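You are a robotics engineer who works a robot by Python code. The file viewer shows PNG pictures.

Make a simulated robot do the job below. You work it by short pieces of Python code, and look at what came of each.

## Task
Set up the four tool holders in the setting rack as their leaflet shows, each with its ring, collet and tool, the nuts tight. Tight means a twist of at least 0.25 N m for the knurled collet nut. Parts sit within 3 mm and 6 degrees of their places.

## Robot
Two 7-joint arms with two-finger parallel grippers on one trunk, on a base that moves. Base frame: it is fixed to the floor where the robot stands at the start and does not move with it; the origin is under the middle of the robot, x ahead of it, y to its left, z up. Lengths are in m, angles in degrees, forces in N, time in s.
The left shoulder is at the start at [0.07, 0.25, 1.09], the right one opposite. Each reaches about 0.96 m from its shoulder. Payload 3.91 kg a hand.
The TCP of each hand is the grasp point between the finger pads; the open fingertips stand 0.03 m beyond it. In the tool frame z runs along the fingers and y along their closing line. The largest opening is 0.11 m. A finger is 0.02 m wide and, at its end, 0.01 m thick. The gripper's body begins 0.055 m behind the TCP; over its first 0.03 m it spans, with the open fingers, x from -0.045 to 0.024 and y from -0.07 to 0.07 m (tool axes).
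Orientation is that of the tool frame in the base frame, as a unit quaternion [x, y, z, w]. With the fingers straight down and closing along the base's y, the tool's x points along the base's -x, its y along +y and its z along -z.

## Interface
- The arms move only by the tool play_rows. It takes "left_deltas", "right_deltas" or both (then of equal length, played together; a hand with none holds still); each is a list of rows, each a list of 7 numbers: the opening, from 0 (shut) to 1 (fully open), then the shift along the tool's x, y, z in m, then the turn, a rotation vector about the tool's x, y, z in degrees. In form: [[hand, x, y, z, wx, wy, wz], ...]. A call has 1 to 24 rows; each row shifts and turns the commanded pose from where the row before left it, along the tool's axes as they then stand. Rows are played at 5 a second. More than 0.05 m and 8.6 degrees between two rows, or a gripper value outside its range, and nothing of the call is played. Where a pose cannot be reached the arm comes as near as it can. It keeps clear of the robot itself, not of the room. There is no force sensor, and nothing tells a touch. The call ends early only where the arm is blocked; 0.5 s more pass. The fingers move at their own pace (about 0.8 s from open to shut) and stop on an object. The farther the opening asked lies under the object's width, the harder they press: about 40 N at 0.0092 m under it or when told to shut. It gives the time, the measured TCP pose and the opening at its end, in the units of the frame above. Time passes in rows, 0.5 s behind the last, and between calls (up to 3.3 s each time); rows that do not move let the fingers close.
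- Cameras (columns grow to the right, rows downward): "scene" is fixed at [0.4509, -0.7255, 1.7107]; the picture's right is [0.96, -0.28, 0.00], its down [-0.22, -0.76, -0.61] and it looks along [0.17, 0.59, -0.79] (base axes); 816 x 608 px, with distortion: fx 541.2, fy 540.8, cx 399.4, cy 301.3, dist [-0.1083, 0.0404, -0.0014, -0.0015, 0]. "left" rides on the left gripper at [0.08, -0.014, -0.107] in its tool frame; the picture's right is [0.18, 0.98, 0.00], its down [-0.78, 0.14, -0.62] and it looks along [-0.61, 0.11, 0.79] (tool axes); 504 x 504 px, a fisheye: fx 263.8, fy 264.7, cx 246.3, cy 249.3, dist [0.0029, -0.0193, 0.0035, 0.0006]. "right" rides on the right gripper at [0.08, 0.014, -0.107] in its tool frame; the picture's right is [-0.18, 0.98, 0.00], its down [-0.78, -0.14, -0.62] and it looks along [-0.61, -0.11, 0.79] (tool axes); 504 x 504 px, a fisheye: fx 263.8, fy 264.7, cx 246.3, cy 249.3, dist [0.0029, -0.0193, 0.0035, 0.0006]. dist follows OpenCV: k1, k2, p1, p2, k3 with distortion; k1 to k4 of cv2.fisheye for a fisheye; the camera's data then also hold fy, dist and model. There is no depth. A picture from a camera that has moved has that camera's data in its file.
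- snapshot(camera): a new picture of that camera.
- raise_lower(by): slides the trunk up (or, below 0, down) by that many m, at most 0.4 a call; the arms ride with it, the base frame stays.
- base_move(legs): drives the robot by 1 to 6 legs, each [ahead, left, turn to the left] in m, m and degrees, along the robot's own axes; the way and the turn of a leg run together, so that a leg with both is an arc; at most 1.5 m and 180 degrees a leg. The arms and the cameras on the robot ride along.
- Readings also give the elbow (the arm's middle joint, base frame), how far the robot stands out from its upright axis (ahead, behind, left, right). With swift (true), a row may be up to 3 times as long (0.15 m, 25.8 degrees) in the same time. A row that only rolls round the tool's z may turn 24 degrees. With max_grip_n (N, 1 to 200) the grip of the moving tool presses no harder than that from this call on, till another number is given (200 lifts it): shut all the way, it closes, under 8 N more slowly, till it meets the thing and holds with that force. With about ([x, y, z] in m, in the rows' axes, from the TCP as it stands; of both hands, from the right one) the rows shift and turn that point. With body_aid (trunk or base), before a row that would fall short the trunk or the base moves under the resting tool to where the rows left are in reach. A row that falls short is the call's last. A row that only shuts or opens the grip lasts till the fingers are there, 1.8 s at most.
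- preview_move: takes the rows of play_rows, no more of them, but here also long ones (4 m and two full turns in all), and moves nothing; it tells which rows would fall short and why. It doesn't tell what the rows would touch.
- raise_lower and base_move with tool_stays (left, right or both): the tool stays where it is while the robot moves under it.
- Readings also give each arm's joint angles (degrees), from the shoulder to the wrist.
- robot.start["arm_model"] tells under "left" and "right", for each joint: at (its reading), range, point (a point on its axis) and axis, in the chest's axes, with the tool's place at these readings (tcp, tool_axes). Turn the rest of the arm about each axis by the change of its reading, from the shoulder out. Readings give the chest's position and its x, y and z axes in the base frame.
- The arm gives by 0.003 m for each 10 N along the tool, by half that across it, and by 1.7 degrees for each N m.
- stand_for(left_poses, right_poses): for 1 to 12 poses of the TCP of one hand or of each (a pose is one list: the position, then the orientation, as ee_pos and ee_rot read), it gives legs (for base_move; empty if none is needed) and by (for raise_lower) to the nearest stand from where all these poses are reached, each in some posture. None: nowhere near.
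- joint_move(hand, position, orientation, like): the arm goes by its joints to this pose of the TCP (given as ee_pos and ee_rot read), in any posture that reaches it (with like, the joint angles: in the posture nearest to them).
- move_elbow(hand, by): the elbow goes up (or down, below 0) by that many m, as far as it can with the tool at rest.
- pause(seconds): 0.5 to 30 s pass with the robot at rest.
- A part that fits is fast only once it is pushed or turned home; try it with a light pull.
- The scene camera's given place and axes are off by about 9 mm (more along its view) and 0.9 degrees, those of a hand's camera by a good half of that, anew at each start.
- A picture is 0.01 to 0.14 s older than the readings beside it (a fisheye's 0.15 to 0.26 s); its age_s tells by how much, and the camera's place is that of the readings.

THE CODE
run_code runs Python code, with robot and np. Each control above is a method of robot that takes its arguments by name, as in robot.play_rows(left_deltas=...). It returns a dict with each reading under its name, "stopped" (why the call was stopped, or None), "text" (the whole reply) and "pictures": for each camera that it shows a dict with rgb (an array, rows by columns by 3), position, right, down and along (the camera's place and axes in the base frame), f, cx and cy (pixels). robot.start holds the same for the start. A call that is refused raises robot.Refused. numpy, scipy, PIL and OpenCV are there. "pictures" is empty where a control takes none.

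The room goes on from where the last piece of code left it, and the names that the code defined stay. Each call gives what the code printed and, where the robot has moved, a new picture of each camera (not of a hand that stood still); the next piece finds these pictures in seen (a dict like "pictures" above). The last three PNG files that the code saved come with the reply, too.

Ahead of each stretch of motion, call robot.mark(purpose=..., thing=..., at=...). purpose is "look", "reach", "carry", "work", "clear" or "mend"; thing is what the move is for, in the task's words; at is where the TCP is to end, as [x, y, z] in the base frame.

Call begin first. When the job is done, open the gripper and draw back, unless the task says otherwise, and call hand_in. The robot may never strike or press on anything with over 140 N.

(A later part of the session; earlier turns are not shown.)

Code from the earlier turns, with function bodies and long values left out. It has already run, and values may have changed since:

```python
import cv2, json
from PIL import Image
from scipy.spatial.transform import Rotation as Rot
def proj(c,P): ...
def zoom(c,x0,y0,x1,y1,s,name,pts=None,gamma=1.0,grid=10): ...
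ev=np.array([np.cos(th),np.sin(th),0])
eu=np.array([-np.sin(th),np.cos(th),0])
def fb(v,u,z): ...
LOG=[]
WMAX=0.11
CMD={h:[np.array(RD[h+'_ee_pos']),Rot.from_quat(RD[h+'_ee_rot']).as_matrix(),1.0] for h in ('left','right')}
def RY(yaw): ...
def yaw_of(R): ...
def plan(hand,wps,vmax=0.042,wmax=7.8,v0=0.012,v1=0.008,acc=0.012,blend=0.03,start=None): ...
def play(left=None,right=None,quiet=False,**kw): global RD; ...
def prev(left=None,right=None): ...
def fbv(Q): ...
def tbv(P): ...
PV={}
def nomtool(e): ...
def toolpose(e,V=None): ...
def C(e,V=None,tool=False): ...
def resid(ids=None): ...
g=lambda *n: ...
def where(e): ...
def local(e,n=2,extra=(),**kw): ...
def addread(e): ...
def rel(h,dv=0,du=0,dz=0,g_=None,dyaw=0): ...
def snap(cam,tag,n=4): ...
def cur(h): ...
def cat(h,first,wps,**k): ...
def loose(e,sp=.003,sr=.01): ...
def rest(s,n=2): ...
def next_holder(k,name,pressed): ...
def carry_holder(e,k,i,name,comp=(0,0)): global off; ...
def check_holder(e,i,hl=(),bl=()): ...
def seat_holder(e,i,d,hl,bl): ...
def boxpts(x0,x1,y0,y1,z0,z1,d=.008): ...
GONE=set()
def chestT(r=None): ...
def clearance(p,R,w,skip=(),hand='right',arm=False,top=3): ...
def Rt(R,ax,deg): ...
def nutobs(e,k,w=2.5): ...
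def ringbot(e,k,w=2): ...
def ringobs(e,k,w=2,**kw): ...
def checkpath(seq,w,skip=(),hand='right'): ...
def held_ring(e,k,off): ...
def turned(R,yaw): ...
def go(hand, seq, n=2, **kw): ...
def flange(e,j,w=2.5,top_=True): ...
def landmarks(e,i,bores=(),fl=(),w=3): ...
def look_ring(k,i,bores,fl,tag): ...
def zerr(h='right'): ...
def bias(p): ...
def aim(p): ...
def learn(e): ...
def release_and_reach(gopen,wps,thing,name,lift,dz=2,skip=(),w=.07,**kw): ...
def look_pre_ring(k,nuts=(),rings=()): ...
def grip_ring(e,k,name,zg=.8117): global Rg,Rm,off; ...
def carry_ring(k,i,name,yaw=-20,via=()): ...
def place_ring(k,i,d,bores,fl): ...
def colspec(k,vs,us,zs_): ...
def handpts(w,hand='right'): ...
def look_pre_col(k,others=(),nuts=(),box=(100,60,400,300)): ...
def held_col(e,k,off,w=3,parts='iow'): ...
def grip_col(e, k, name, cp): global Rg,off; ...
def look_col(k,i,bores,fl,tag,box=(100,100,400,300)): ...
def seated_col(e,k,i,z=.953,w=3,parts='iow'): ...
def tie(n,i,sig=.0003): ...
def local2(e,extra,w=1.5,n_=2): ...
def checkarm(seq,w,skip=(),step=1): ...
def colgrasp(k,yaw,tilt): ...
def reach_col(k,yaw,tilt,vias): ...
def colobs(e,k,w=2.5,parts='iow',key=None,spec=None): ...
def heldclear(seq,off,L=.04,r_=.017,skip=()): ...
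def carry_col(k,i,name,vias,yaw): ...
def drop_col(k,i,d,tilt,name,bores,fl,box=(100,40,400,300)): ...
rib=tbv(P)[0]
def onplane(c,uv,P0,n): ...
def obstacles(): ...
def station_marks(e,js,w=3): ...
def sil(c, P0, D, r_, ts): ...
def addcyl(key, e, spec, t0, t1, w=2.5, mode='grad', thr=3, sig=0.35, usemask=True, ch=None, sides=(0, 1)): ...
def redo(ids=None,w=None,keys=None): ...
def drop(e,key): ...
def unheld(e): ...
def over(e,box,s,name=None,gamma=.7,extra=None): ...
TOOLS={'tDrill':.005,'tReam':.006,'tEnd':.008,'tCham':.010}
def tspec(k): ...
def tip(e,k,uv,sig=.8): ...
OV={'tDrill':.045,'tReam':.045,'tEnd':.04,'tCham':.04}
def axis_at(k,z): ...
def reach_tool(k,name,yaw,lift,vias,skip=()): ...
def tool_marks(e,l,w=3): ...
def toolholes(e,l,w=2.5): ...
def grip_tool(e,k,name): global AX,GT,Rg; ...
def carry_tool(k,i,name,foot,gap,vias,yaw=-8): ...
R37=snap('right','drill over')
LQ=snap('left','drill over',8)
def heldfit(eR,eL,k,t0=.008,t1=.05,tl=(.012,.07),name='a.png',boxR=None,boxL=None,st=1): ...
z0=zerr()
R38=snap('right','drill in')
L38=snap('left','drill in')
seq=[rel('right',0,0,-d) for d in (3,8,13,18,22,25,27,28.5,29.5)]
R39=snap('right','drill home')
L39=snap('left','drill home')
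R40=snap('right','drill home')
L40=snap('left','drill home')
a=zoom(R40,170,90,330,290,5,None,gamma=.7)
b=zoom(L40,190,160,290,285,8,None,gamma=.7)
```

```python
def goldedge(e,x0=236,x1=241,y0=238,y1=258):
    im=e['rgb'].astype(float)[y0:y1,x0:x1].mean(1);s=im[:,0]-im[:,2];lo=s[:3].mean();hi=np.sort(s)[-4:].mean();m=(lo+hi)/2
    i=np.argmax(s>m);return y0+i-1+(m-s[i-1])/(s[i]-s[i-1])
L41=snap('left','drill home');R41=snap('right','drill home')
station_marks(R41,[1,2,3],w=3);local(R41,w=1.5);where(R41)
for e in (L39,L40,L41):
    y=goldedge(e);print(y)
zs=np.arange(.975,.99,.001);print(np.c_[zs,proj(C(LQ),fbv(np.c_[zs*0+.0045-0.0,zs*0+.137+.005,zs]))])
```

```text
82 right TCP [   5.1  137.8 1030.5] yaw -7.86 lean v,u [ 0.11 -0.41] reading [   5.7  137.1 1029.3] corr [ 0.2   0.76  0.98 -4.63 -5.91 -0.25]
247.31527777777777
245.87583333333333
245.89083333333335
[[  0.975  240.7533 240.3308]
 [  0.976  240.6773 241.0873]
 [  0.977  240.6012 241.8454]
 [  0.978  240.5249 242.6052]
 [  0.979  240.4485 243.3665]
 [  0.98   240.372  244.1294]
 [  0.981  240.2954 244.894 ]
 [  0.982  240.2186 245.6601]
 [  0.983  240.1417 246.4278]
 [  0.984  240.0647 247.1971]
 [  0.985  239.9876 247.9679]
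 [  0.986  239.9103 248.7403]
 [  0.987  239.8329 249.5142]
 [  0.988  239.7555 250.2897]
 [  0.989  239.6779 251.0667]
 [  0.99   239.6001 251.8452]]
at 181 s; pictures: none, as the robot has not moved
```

```python
go('right',[rel('right',0,0,-2.5)],n=2);print(zerr())
L42=snap('left','drill home');R42=snap('right','drill home')
station_marks(R42,[1,2,3],w=3);local(R42,w=1.5);where(R42);print(goldedge(L42))
```

```text
right t 181.9 tb [0.0056 0.1374 1.0292] yaw -7.9 err mm [-3.3 -1.3  1.2] deg [-0.11 -0.01  0.14] w 0.0088 q [93.9, -11.5, -97.8, 90.6, -86.3, 81.4, -70.4] elb [ 0.0595 -0.2275  1.2747]
1.2179892655570512
84 right TCP [   4.9  137.9 1029.4] yaw -7.79 lean v,u [ 0.18 -0.32] reading [   5.6  137.4 1029.2] corr [ 0.12  0.55 -0.08 -1.18 -5.12  1.56]
244.72916666666666
at 182 s; pictures: scene
```

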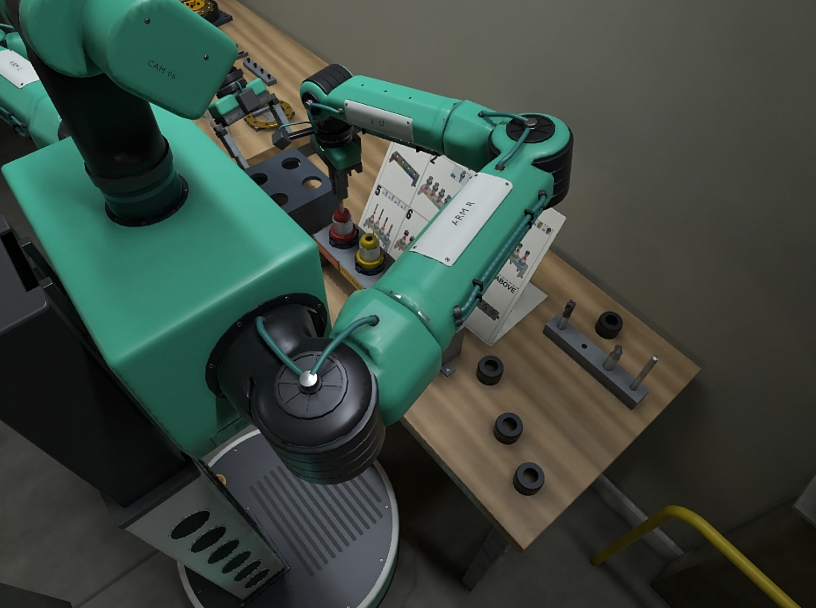

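```python
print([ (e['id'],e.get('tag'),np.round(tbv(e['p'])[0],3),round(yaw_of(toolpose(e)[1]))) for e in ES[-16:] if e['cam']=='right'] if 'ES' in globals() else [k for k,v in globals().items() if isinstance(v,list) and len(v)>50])
```

```text
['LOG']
at 182 s; pictures: none, as the robot has not moved
```

```python
print([(e['id'],e['tag'],np.round(tbv(e['p'])[0],3).tolist(),round(yaw_of(toolpose(e)[1]))) for e in LOG[-18:] if e['cam']=='right'])
PLACED={}
_obst3=obstacles
def obstacles():
    ob=_obst3()
    def cyl(v,u,r_,z0,z1): return lambda Q:np.linalg.norm(np.maximum(np.c_[np.hypot(Q[:,0]-v,Q[:,1]-u)-r_,np.maximum(Q[:,2]-z1,z0-Q[:,2])],0),axis=1)
    for i,(r_,z_) in PLACED.items(): ob[f'tool{i}']=cyl(*g(f'hole{i}_v',f'hole{i}_u'),r_,.95,z_)
    return ob
PLACED[1]=(.005,1.045)
k='tReam';gw=(2*TOOLS[k]+.024)/WMAX;zg=PV[k+'_z']-OV[k]+.03;G=fb(*axis_at(k,zg))
for yaw in (-90,-70,-50,-35,-20,0): print(yaw,clearance(G,RY(yaw),gw*WMAX,skip=(k,),arm=True))
```

```text
[(67, 'colY gripped', [0.338, -0.107, 0.831], -102), (68, 'colY over', [0.003, 0.032, 0.984], -95), (69, 'colY released', [0.002, 0.031, 0.97], -95), (71, 'drill pre', [0.227, -0.342, 0.898], -8), (72, 'tDrill gripped', [0.229, -0.34, 0.9], -8), (73, 'drill over', [0.002, 0.137, 1.078], -8), (75, 'drill in', [0.006, 0.137, 1.062], -8), (77, 'drill home', [0.005, 0.136, 1.033], -8), (79, 'drill home', [0.006, 0.137, 1.029], -8), (82, 'drill home', [0.006, 0.137, 1.029], -8), (84, 'drill home', [0.006, 0.137, 1.029], -8)]
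-90 ([(42, 'finger', 'tCham'), (68, 'finger', 'block'), (80, 'body', 'tCham')], [86.0, 53.0, -108.0, 85.0, -91.0, 69.0, -57.0], np.float64(0.0))
-70 ([(35, 'finger', 'tCham'), (68, 'finger', 'block'), (79, 'body', 'tCham')], [86.0, 53.0, -108.0, 85.0, -91.0, 69.0, -77.0], np.float64(0.0))
-50 ([(26, 'finger', 'tCham'), (68, 'finger', 'block'), (77, 'body', 'tCham')], [86.0, 53.0, -108.0, 85.0, -91.0, 69.0, -97.0], np.float64(0.0))
-35 ([(21, 'finger', 'tCham'), (68, 'finger', 'block'), (76, 'body', 'tCham')], [86.0, 53.0, -108.0, 85.0, -91.0, 69.0, -112.0], np.float64(0.0))
-20 ([(19, 'finger', 'tCham'), (68, 'finger', 'block'), (76, 'body', 'tCham')], [86.0, 53.0, -108.0, 85.0, -91.0, 69.0, -127.0], np.float64(0.0))
0 ([(21, 'finger', 'tCham'), (68, 'finger', 'block'), (76, 'body', 'tCham')], [86.0, 53.0, -108.0, 85.0, -91.0, 69.0, -147.0], np.float64(0.0))
at 182 s; pictures: none, as the robot has not moved
```

```python
def release_reach_tool(i,thing,k,name,yaw,vias,unload=2.5):
    gw=(2*TOOLS[k]+.024)/WMAX;zg=PV[k+'_z']-OV[k]+.03;G=aim(fb(*axis_at(k,zg)));c=cur('right');R=CMD['right'][1]
    gopen=max(gw,(2*PLACED[i][0]+.02)/WMAX);lift=PLACED[i][1]+.03+.03
    first=[rel('right',dz=unload*.6,g_=gopen*.6),rel('right',dz=unload,g_=gopen),rel('right',dz=unload+2,g_=gopen)]
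    wps=[(fb(c[0],c[1],lift),R,gopen,.02)]+[(fb(*v[:3]),RY(yaw),gw,v[3]) for v in vias]+[(G+[0,0,.085],RY(yaw),gw,.03),(G,RY(yaw),gw)]
    seq=plan('right',wps,vmax=.048,wmax=8.3,v0=.01,v1=.005,acc=.013,start=first[-1])
    cl=checkpath(seq,gw*WMAX,skip=(k,f'tool{i}'));c2=[clearance(p,R_,gopen*WMAX,skip=[n for n in obstacles() if n!=f'tool{i}'],top=1)[0][0] for p,R_,_ in seq[:8]];ca=checkarm(seq,.04);print(len(seq),cl,c2,ca);prev(right=first+seq)
    assert cl[0]>=8 and ca[0][0]>15 and min(c2)>=4
    robot.mark(purpose='clear',thing=thing,at=list(fb(c[0],c[1],lift)));play(right=first+seq[:3],quiet=True) if False else play(right=first,quiet=True)
    robot.mark(purpose='reach',thing=name,at=list(G));go('right',seq)
release_reach_tool(1,'drill','tReam','reamer',-8,[(.0,-.16,1.105,.12),(.13,-.40,1.04,.08)])
L43=snap('left','drill released');print(goldedge(L43))
R43=snap('right','reamer pre')
tool_marks(R43,{j:(.005,.05) for j in TOOLS if j not in GONE},3);toolholes(R43,[j for j in TOOLS]);local(R43,w=1.5);where(R43);resid([R43['id']])
a=over(R43,(170,110,370,310),5);b=zoom(L43,190,160,290,285,8,None,gamma=.7)
Image.fromarray(np.hstack([a,b])).save('a.png')
```

```text
21 (20, 'finger', 'tCham', 19) [11, 11, 28, 34, 70, 114, 159, 203] ((120, 'tReam', 20), [83.0, 53.0, -103.0, 85.0, -93.0, 71.0, -139.0], array([-0.0769, -0.6345,  1.2172]))
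right 24 every row is in reach
right t 187.7 tb [ 0.2266 -0.4611  0.9059] yaw -7.9 err mm [-0.6 -0.9 -1.2] deg [-0.11 -0.01  0.14] w 0.0359 q [82.8, 54.2, -101.8, 86.7, -93.5, 72.0, -138.4] elb [-0.0812 -0.6376  1.2133]
245.14550264550266
86 right TCP [ 226.2 -461.5  906.3] yaw -7.86 lean v,u [ 0.02 -0.08] reading [ 226.6 -461.1  905.9] corr [ 0.29 -0.24 -0.17  0.54 -0.15  0.35]
86:read n3 0.56; 86:tReam n17 0.41; 86:tEnd n32 0.13; 86:tCham n19 0.27; 86:htDrill n6 0.24; 86:htReam n8 0.39; 86:htEnd n8 0.10; 86:htCham n13 0.08;
at 188 s; pictures: scene, right, a.png
```

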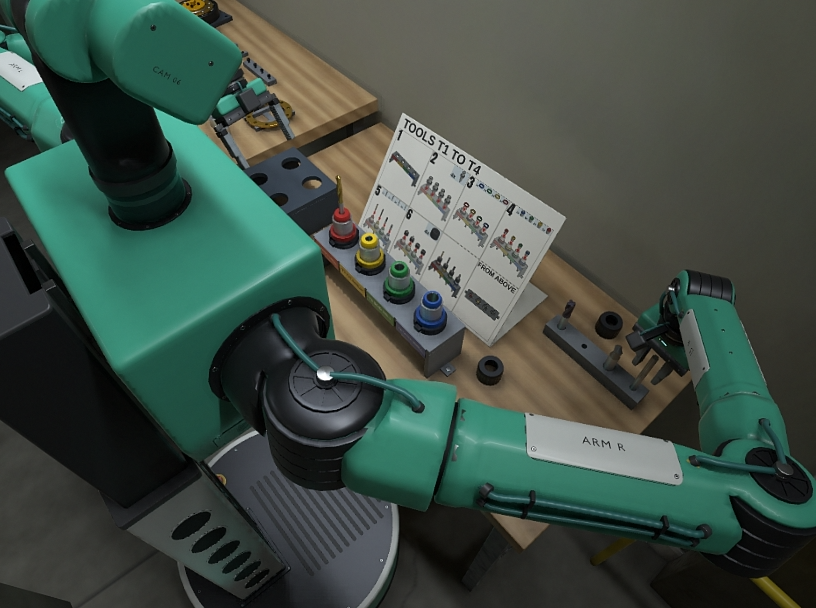

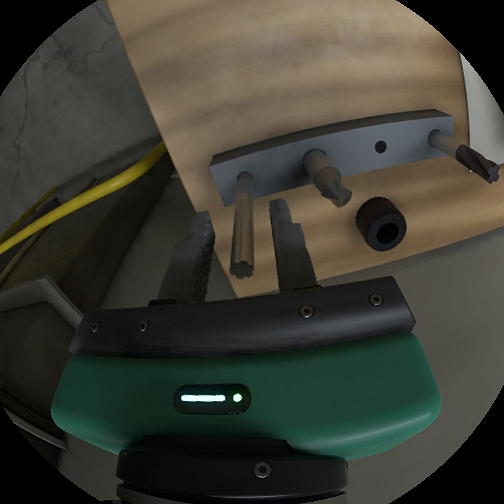

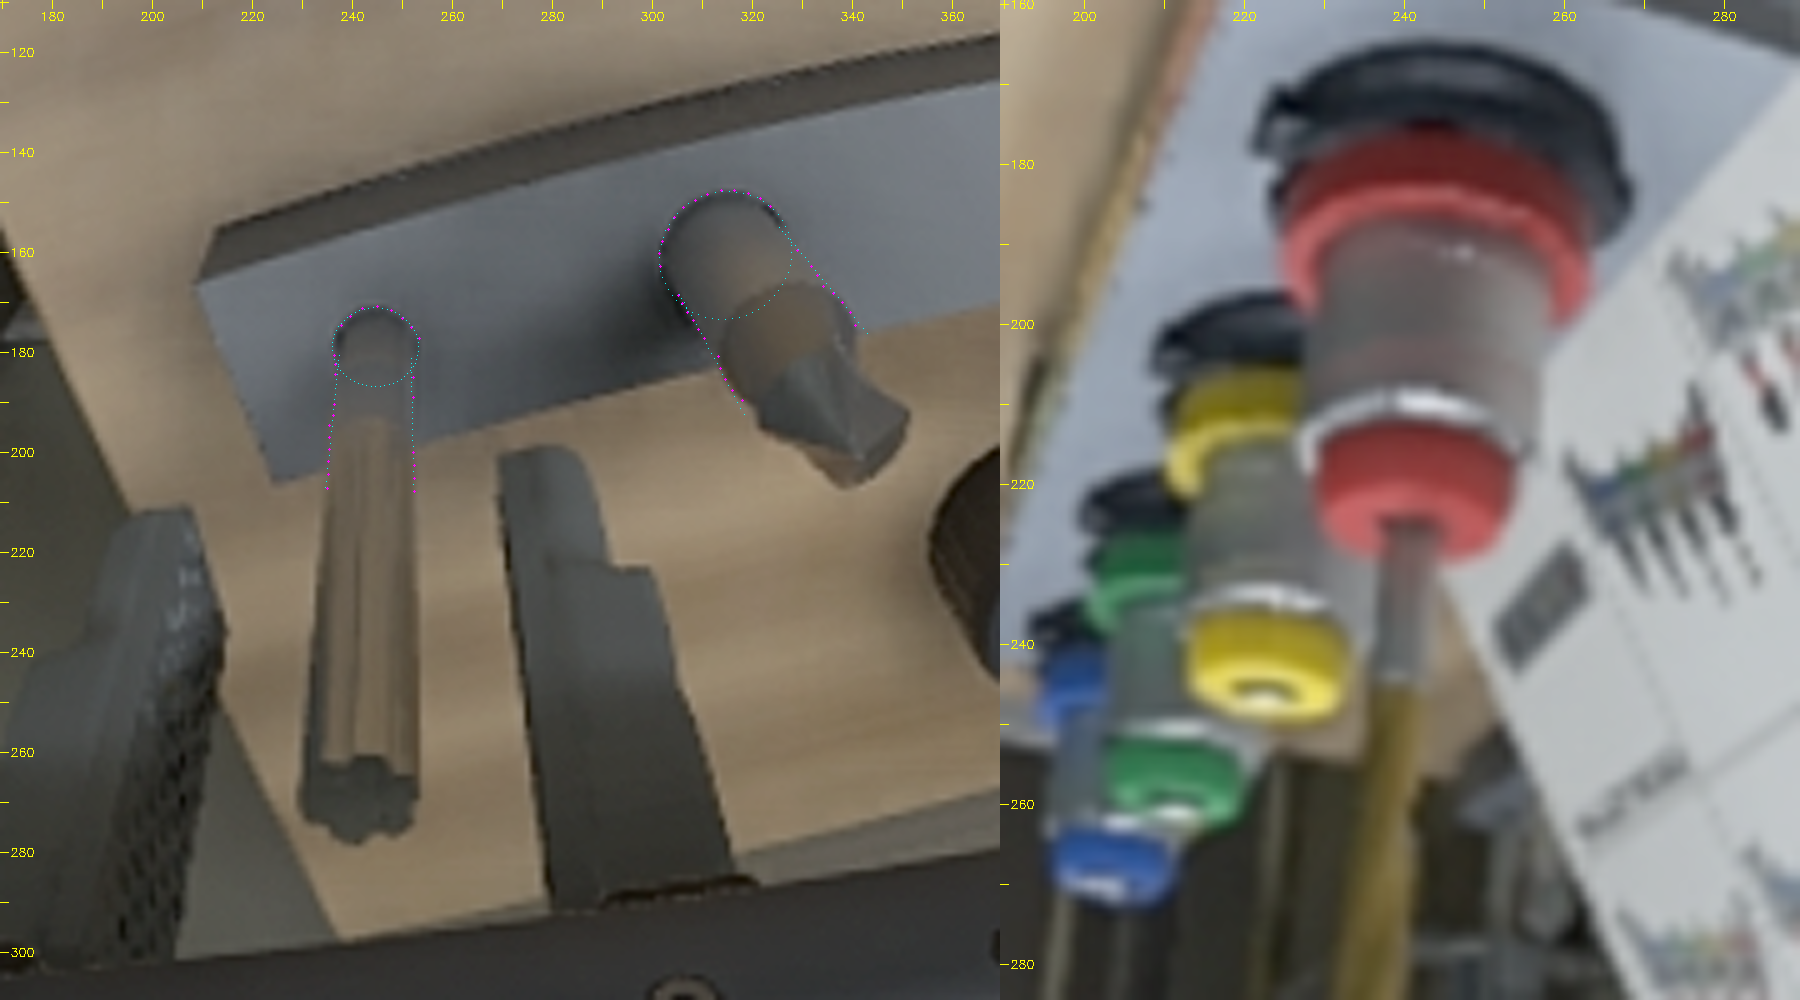

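```python
learn(R43)
R44=grip_tool(R43,'tReam','reamer')
a=over(R44,(170,110,370,310),5);b=zoom(R43,170,110,370,310,5,None,gamma=.7)
Image.fromarray(np.hstack([a,b])).save('a.png')
```

```text
bias [-0.9 -1.4 -0.8]
shift [ 0.1232  0.8924 -0.0012]
right t 189.9 tb [ 0.2268 -0.4599  0.9061] yaw -7.7 err mm [-0.4 -0.6 -1. ] deg [0.11 0.01 0.26] w 0.011 q [82.7, 54.2, -101.7, 86.7, -93.4, 71.9, -138.4] elb [-0.079  -0.6415  1.2124]
axis in tool: foot [ -0.2492  -0.7019 125.9894] tip [ -0.3766  -0.8035 -15.1248]
87 right TCP [ 226.7 -460.2  906.5] yaw -7.86 lean v,u [0.08 0.1 ] reading [ 226.8 -459.9  906.1] corr [ 0.86 -0.72  0.08  0.34 -0.71  0.52]
at 190 s; pictures: scene, right, a.png
```

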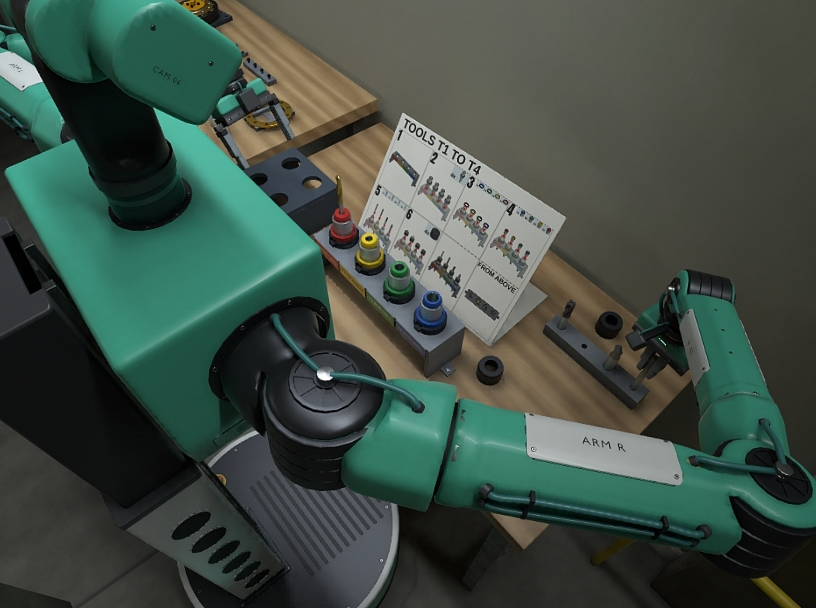

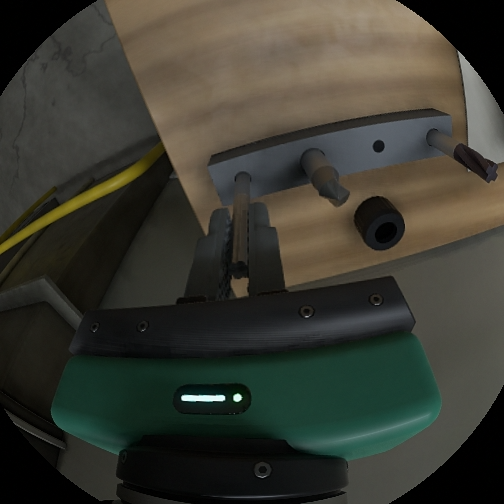

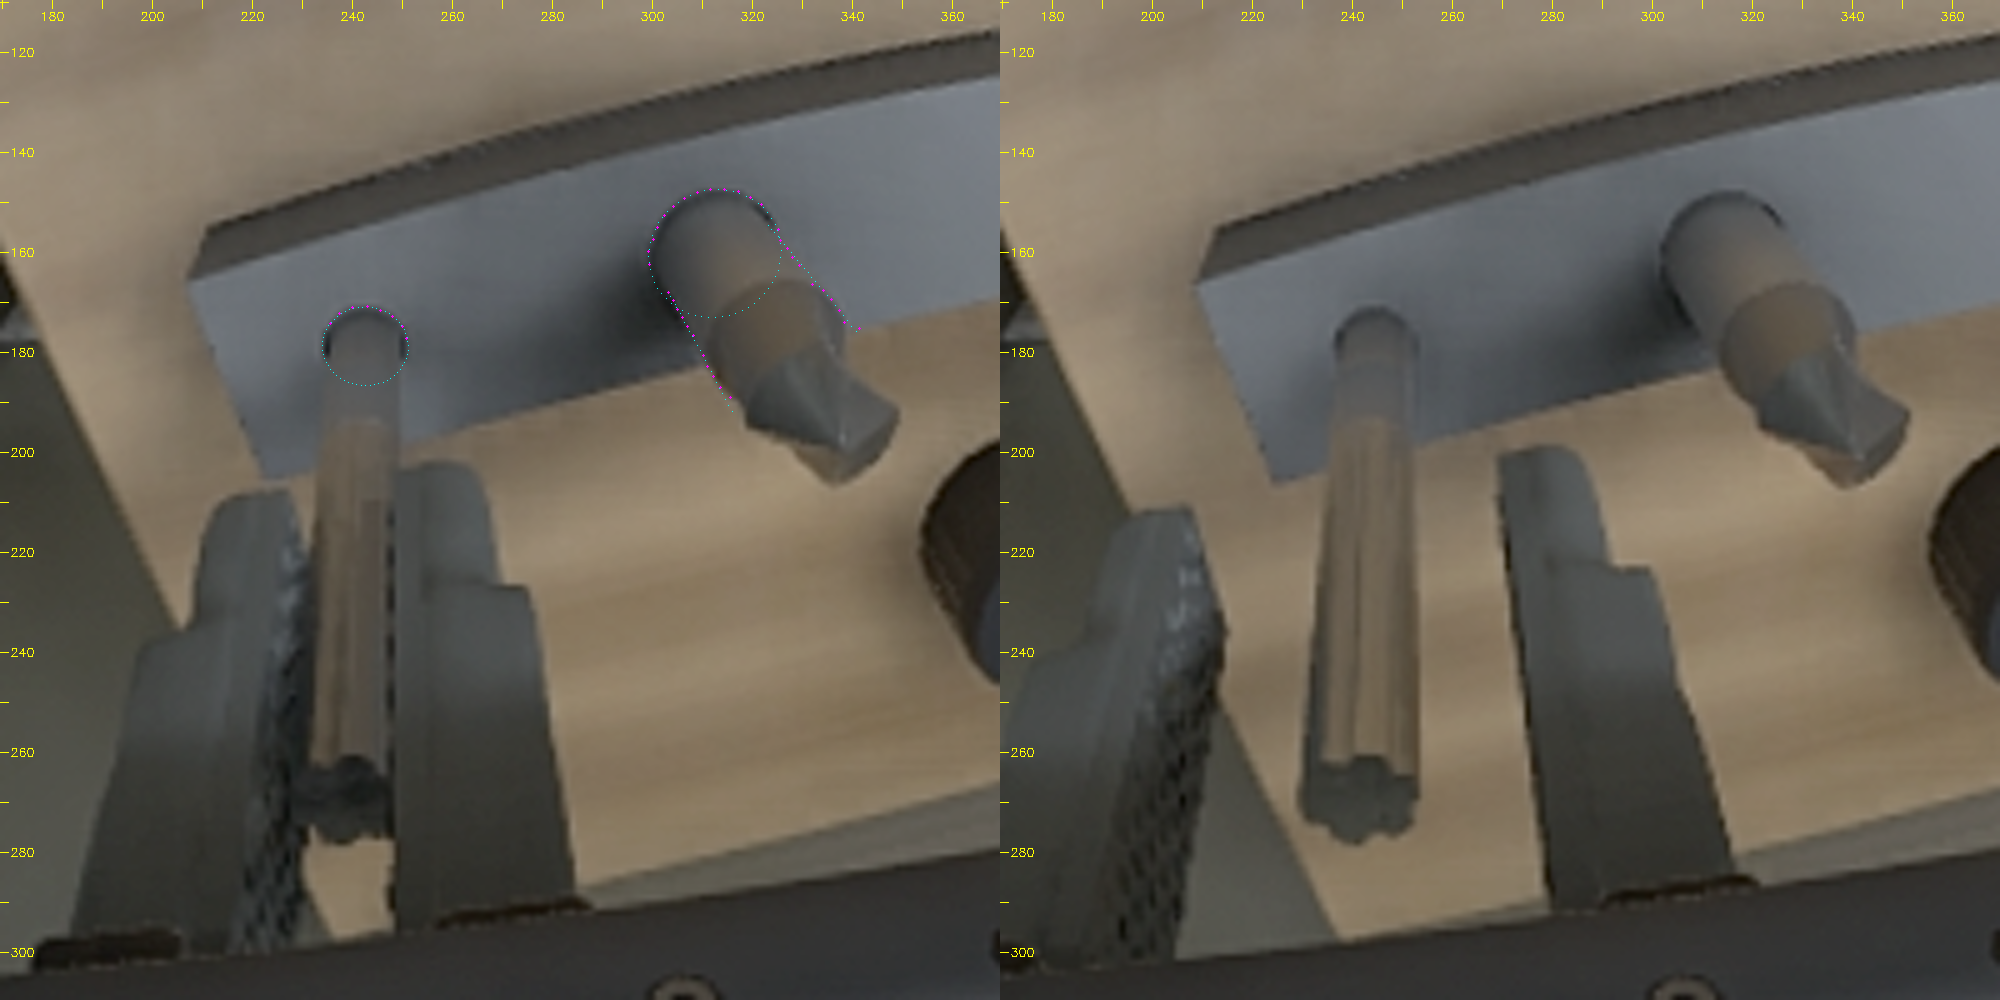

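```python
carry_tool('tReam',2,'reamer',AX[0],.004,[(.12,-.38,-8,.08),(.003,-.17,-8,.1)])
R45=snap('right','reamer over');L45=snap('left','reamer over')
def leftfit(e):
    pL,RL=toolpose(LQ);p0,R0_=nomtool(e);e['nt']=(p0,R0_);d=np.r_[pL-p0,Rot.from_matrix(RL@R0_.T).as_rotvec()]
    for i in range(6): PV[f"e{e['id']}_{i}"]=d[i]
station_marks(R45,[1,2,3,4],w=3);drop(R45,'scRi');local(R45,w=1.5);where(R45);resid([R45['id']]);leftfit(L45)
F,S=heldfit(R45,L45,'tReam',t0=.004,t1=.035,tl=(.012,.06),st=2)
```

```text
19 (31, 'finger', 'tCham', 0) ((133, 'wall', 0), [99.0, 1.0, -94.0, 104.0, -82.0, 84.0, -69.0], array([ 0.0661, -0.3149,  1.3108])) (23, 'holder2', 12)
right 19 every row is in reach
right t 194.2 tb [0.0023 0.0465 1.0833] yaw -7.7 err mm [-2.8 -2.3 -1.8] deg [0.11 0.01 0.26] w 0.011 q [99.3, 1.7, -94.4, 105.9, -82.4, 83.4, -68.4] elb [ 0.0675 -0.3169  1.313 ]
88 right TCP [   2.    46.7 1084.1] yaw -7.80 lean v,u [-0.01  0.08] reading [   2.3   46.5 1083.3] corr [-1.17 -0.85 -0.24  0.77  1.93 -0.89]
88:read n3 0.62; 88:scRo n6 0.27; 88:scRw n15 0.47; 88:ro1 n17 0.36; 88:flb1 n11 0.17; 88:scYi n13 0.28; 88:scYw n27 0.84; 88:ro2 n18 0.23; 88:flb2 n13 0.40; 88:scGi n20 0.18; 88:scGo n7 0.06; 88:scGw n13 0.26; 88:ro3 n8 0.21; 88:flb3 n14 0.37; 88:scBi n20 0.51; 88:scBo n6 0.15; 88:scBw n11 0.25; 88:ro4 n6 0.20; 88:flb4 n15 0.22; 
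pred foot [  2.1092  46.1388 958.0723] lean [ 0.0552 -0.1247]
foot [  3.3201  45.8022 959.6406] sd [np.float64(0.31), np.float64(0.19), np.float64(1.14)] lean [ 0.0349 -0.3308] collet-foot [-0.823   1.2312 -5.7687]
at 194 s; pictures: scene, right, a.png
```

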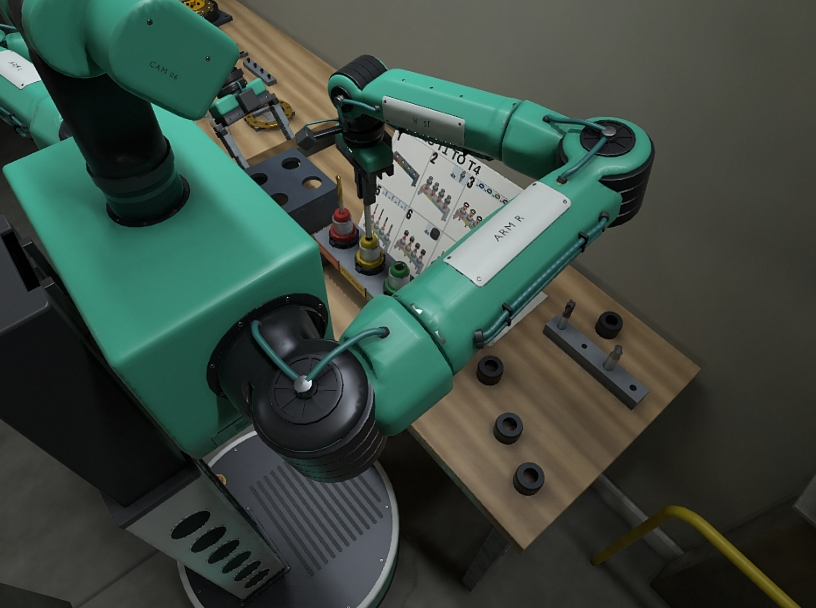

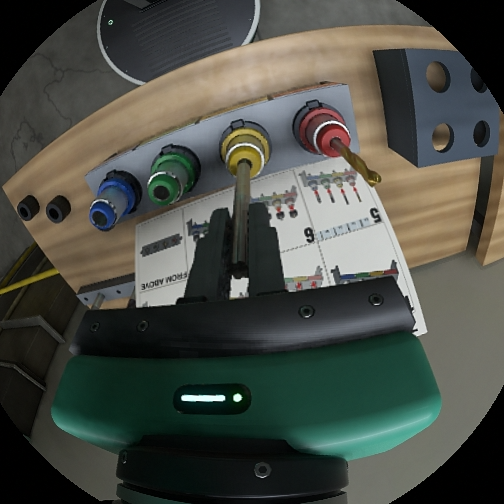

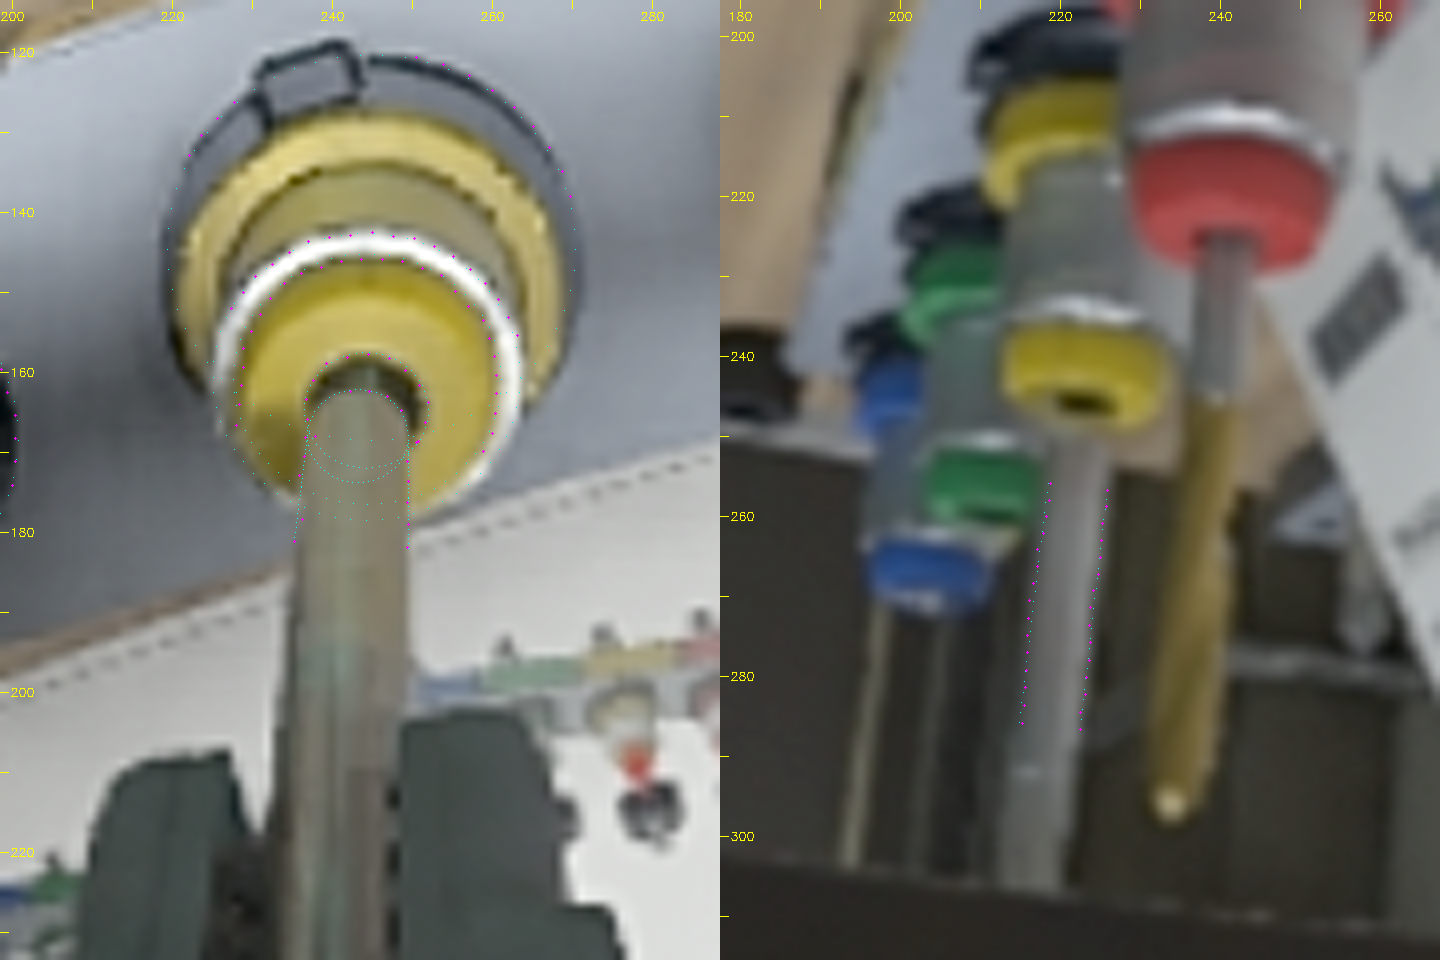

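```python
ZFL=.9104
def insert_tool(e,dv,du,name,push=3):
    p,R=toolpose(e);zf=tbv(p+R@AX[0])[0][2];tot=(zf-ZFL)*1000;z0=zerr();print('way',tot,'z0',z0)
    robot.mark(purpose='carry',thing=name,at=list(p+(dv*ev+du*eu)/1000-[0,0,tot/1000]))
    seq=[rel('right',dv*.7,du*.7,-.7)]+[rel('right',dv,du,-d) for d in (2,4,6.5,9.5,13,17)]
    play(right=seq);z1=zerr();print('zerr',z1)
    assert z1<2.0
    r_=tot-17;seq=[rel('right',0,0,-d) for d in (4,10,17,23,r_-4,r_-1.5,r_+.5,r_+push*.7,r_+push)]
    go('right',seq);print('zerr',zerr())
learn(R45)
insert_tool(R45,-.5,1.1,'reamer')
R46=snap('right','reamer home');L46=snap('left','reamer home')
def seatfit(e,js):
    station_marks(e,js,w=3)
    for j in PLACED: drop(e,f"sc{'RYGB'[j-1]}i")
    local(e,w=1.5);where(e);p,R=toolpose(e);print('foot',tbv(p+R@AX[0])[0]*1000,'tip',tbv(p+R@AX[1])[0]*1000)
seatfit(R46,[1,2,3,4])
a=zoom(R46,170,90,330,290,5,None,gamma=.7);b=zoom(L46,180,190,280,315,8,None,gamma=.7)
Image.fromarray(np.hstack([a,b])).save('a.png')
```

```text
bias [-3.2 -2.1 -1. ]
way 47.67227895846238 z0 -1.7565077192494005
right t 196.1 tb [0.0024 0.0481 1.0671] yaw -7.7 err mm [-2.3 -1.8 -1. ] deg [0.1  0.13 0.26] w 0.011 q [98.0, 1.4, -95.7, 106.0, -84.1, 82.3, -68.1] elb [ 0.0688 -0.3164  1.3019]
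zerr -0.9565077192494886
right t 198.3 tb [0.0023 0.0483 1.0355] yaw -7.7 err mm [-2.3 -1.6  1.1] deg [-0.01  0.11  0.26] w 0.011 q [95.6, 1.0, -98.3, 105.7, -87.0, 80.5, -67.8] elb [ 0.0688 -0.3142  1.2886]
zerr 1.115771239213137
90 right TCP [   1.4   47.9 1036.7] yaw -7.74 lean v,u [0.  0.1] reading [   2.3   48.3 1035.5] corr [-1.18 -0.87 -0.3   0.94 -0.47  2.07]
foot [  1.5789  47.3636 910.7257] tip [   1.6884   46.9921 1051.8394]
at 198 s; pictures: scene, right, a.png
```

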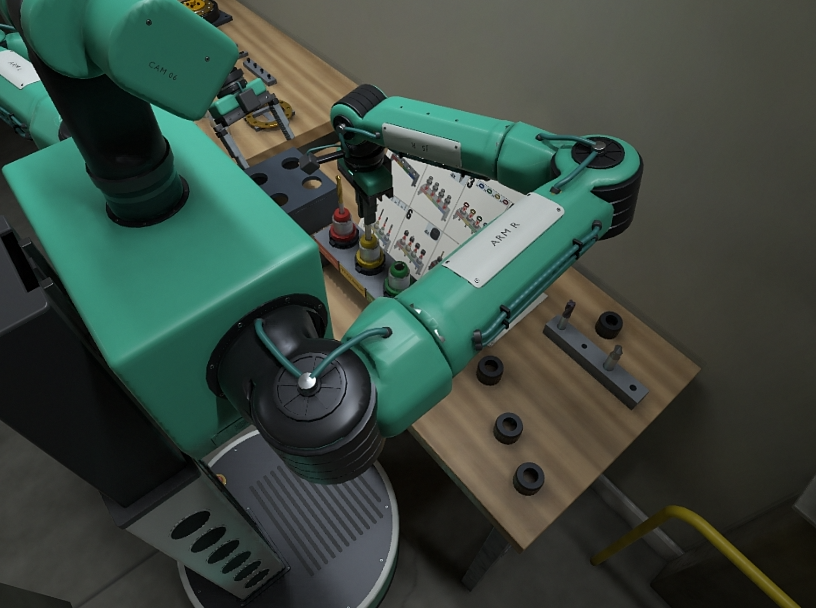

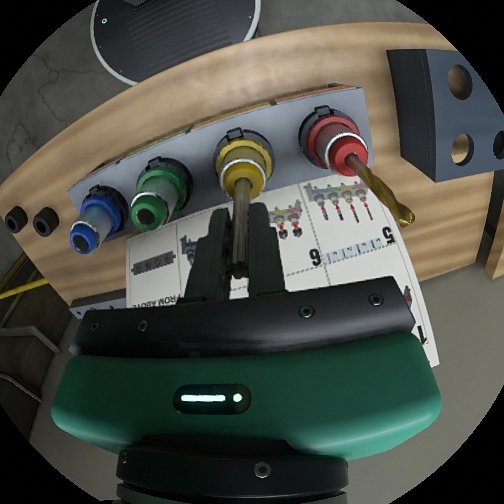

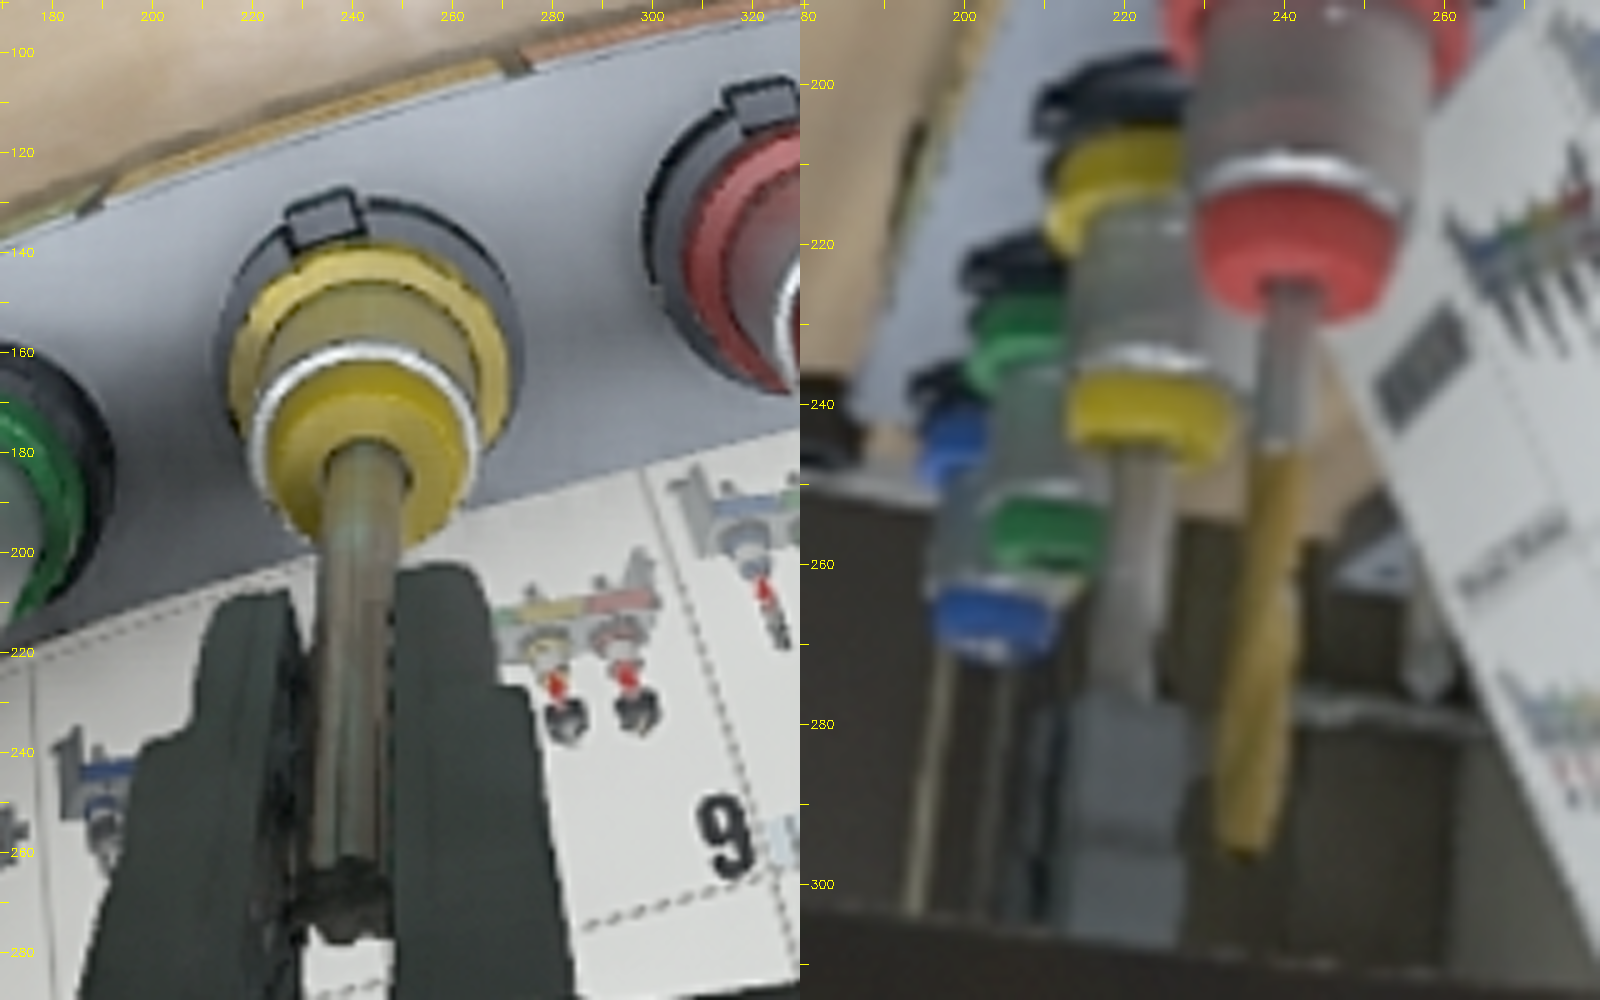

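```python
PLACED[2]=(.006,1.053)
k='tEnd';gw=(2*TOOLS[k]+.024)/WMAX;zg=PV[k+'_z']-OV[k]+.03;G=fb(*axis_at(k,zg))
for yaw in (-90,-70,-50,-35,-20,-8,0,15,30,45): print(yaw,clearance(G,RY(yaw),gw*WMAX,skip=(k,),arm=True),clearance(G+[0,0,.05],RY(yaw),gw*WMAX,skip=(k,),top=1),clearance(G+[0,0,.1],RY(yaw),gw*WMAX,skip=(k,),top=1))
```

```text
-90 ([(0, 'cam', 'leaflet'), (24, 'wrist', 'leaflet'), (30, 'forearm', 'leaflet')], [83.0, 35.0, -107.0, 86.0, -94.0, 69.0, -37.0], np.float64(0.0)) [(0, 'cam', 'leaflet')] [(26, 'cam', 'leaflet')]
-70 ([(0, 'cam', 'leaflet'), (24, 'wrist', 'leaflet'), (29, 'forearm', 'leaflet')], [84.0, 35.0, -108.0, 86.0, -94.0, 68.0, -57.0], np.float64(0.0)) [(0, 'cam', 'leaflet')] [(27, 'cam', 'leaflet')]
-50 ([(0, 'cam', 'leaflet'), (25, 'wrist', 'leaflet'), (29, 'forearm', 'leaflet')], [84.0, 35.0, -108.0, 86.0, -94.0, 68.0, -77.0], np.float64(0.0)) [(18, 'cam', 'leaflet')] [(21, 'body', 'leaflet')]
-35 ([(11, 'cam', 'leaflet'), (22, 'body', 'leaflet'), (25, 'wrist', 'leaflet')], [84.0, 35.0, -109.0, 86.0, -93.0, 68.0, -92.0], np.float64(0.0)) [(12, 'body', 'leaflet')] [(12, 'body', 'leaflet')]
-20 ([(10, 'body', 'leaflet'), (24, 'wrist', 'leaflet'), (29, 'cam', 'leaflet')], [84.0, 35.0, -109.0, 86.0, -93.0, 68.0, -107.0], np.float64(0.0)) [(9, 'body', 'leaflet')] [(13, 'body', 'leaflet')]
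-8 ([(10, 'body', 'leaflet'), (24, 'wrist', 'leaflet'), (29, 'forearm', 'leaflet')], [85.0, 35.0, -109.0, 86.0, -93.0, 67.0, -119.0], np.float64(0.0)) [(10, 'body', 'leaflet')] [(15, 'body', 'leaflet')]
0 ([(12, 'body', 'leaflet'), (26, 'wrist', 'leaflet'), (29, 'forearm', 'leaflet')], [85.0, 35.0, -109.0, 86.0, -93.0, 67.0, -127.0], np.float64(0.0)) [(13, 'body', 'leaflet')] [(14, 'body', 'leaflet')]
15 ([(12, 'body', 'leaflet'), (26, 'wrist', 'leaflet'), (29, 'forearm', 'leaflet')], [85.0, 35.0, -110.0, 86.0, -93.0, 67.0, -142.0], np.float64(0.0)) [(10, 'body', 'leaflet')] [(10, 'body', 'leaflet')]
30 ([(9, 'body', 'leaflet'), (25, 'wrist', 'leaflet'), (29, 'forearm', 'leaflet')], [85.0, 35.0, -110.0, 86.0, -93.0, 67.0, -157.0], np.float64(0.0)) [(9, 'body', 'leaflet')] [(15, 'body', 'leaflet')]
45 ([(13, 'body', 'leaflet'), (25, 'wrist', 'leaflet'), (29, 'forearm', 'leaflet')], [88.0, 34.0, -114.0, 86.0, -90.0, 64.0, -172.0], np.float64(0.2)) [(12, 'body', 'leaflet')] [(20, 'body', 'leaflet')]
at 198 s; pictures: none, as the robot has not moved
```

```python
c=C(R46,tool=True)
def segs(P): return proj(c,np.array(P))
pts=[]
for z in (-.055,-.07,-.085,-.1,-.115):
    for y in (-.07,-.062,.062,.07): pts.append([.024,y,z])
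uv=proj(c,np.array(pts))
im=zoom(R46,0,250,504,504,3,None,gamma=.6)
for p_,q_ in zip(pts,uv):
    cv2.circle(im,(int((q_[0]+.5)*3),int((q_[1]-250+.5)*3)),3,(255,0,255) if abs(p_[1])>.065 else (255,255,0),-1)
Image.fromarray(im).save('a.png')
print(rib,g('leafTR_v','leafTR_u','zl'))
```

```text
[ 0.2755 -0.1171  0.7805] [np.float64(0.24814512786979576), np.float64(-0.20411483034633918), np.float64(1.0455765088529523)]
at 198 s; pictures: a.png
```

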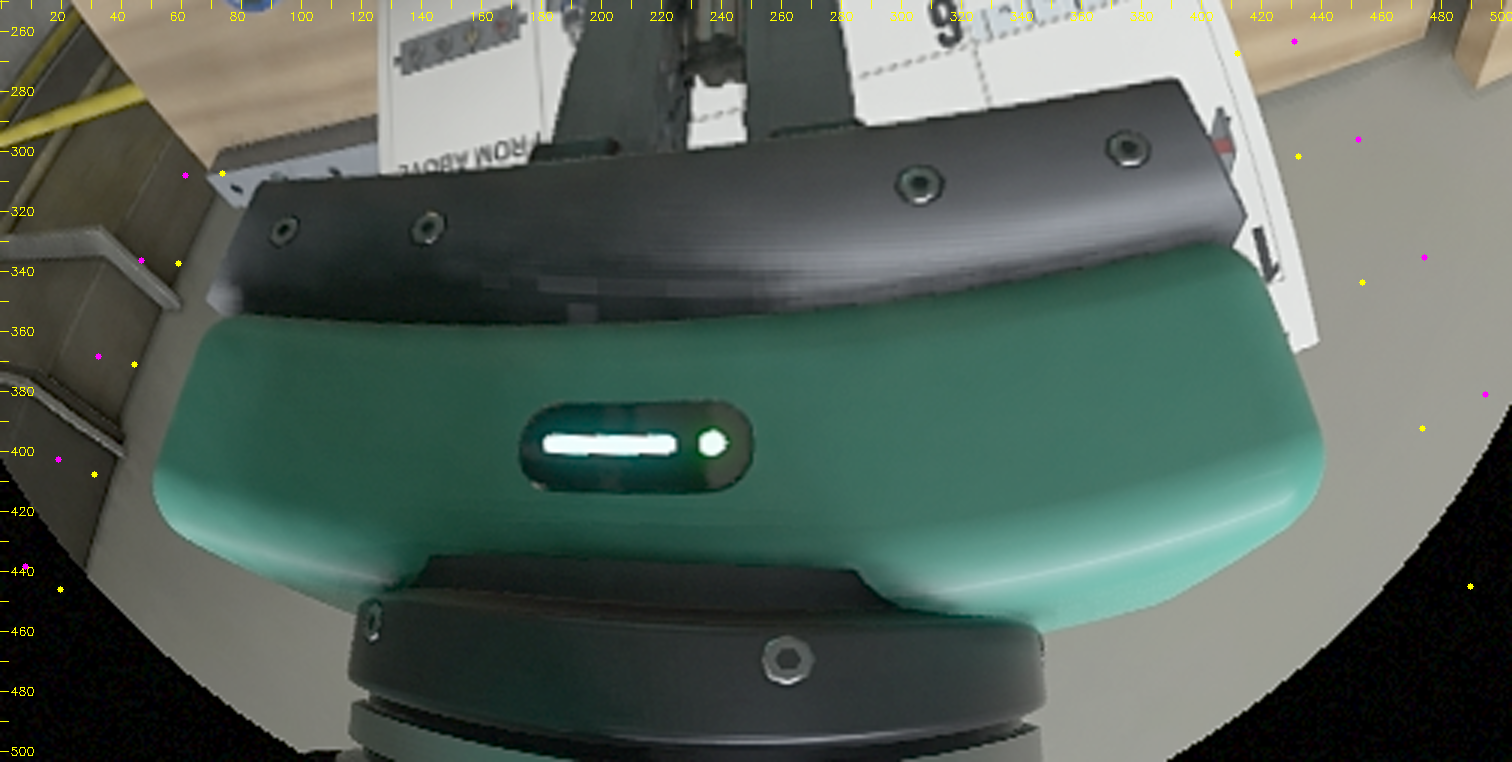

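```python
release_reach_tool(2,'reamer','tEnd','end mill',0,[(.01,-.17,1.11,.1),(.12,-.295,1.03,.07)])
L47=snap('left','reamer released')
R47=snap('right','end mill pre')
tool_marks(R47,{j:(.005,.04) for j in TOOLS if j not in GONE},3);toolholes(R47,[j for j in TOOLS]);local(R47,w=1.5);where(R47);resid([R47['id']])
a=over(R47,(110,130,310,330),5);b=zoom(L47,180,190,280,315,8,None,gamma=.7)
Image.fromarray(np.hstack([a,b])).save('a.png')
```

```text
17 (12, 'body', 'leaflet', 14) [11, 11, 29, 32, 68, 113, 156, 192] ((29, 'leaflet', 16), [81.0, 36.0, -103.0, 86.0, -96.0, 71.0, -128.0], array([ 0.0015, -0.5447,  1.1937]))
right 20 every row is in reach
right t 203.5 tb [ 0.2285 -0.2801  0.8815] yaw 0.2 err mm [-1.3 -0.2  0.4] deg [-0.07 -0.25  0.15] w 0.0402 q [81.3, 36.6, -103.5, 87.7, -96.9, 70.9, -126.8] elb [ 0.001  -0.5515  1.1952]
93 right TCP [ 228.1 -280.6  881.3] yaw 0.05 lean v,u [0.17 0.  ] reading [ 228.5 -280.1  881.5] corr [-0.28  0.05 -0.53  1.8   1.14 -1.33]
93:read n3 0.35; 93:tEnd n22 0.25; 93:tCham n29 0.18; 93:htDrill n7 0.29; 93:htReam n6 0.14; 93:htEnd n12 0.17; 93:htCham n11 0.08;
at 204 s; pictures: scene, right, a.png
```

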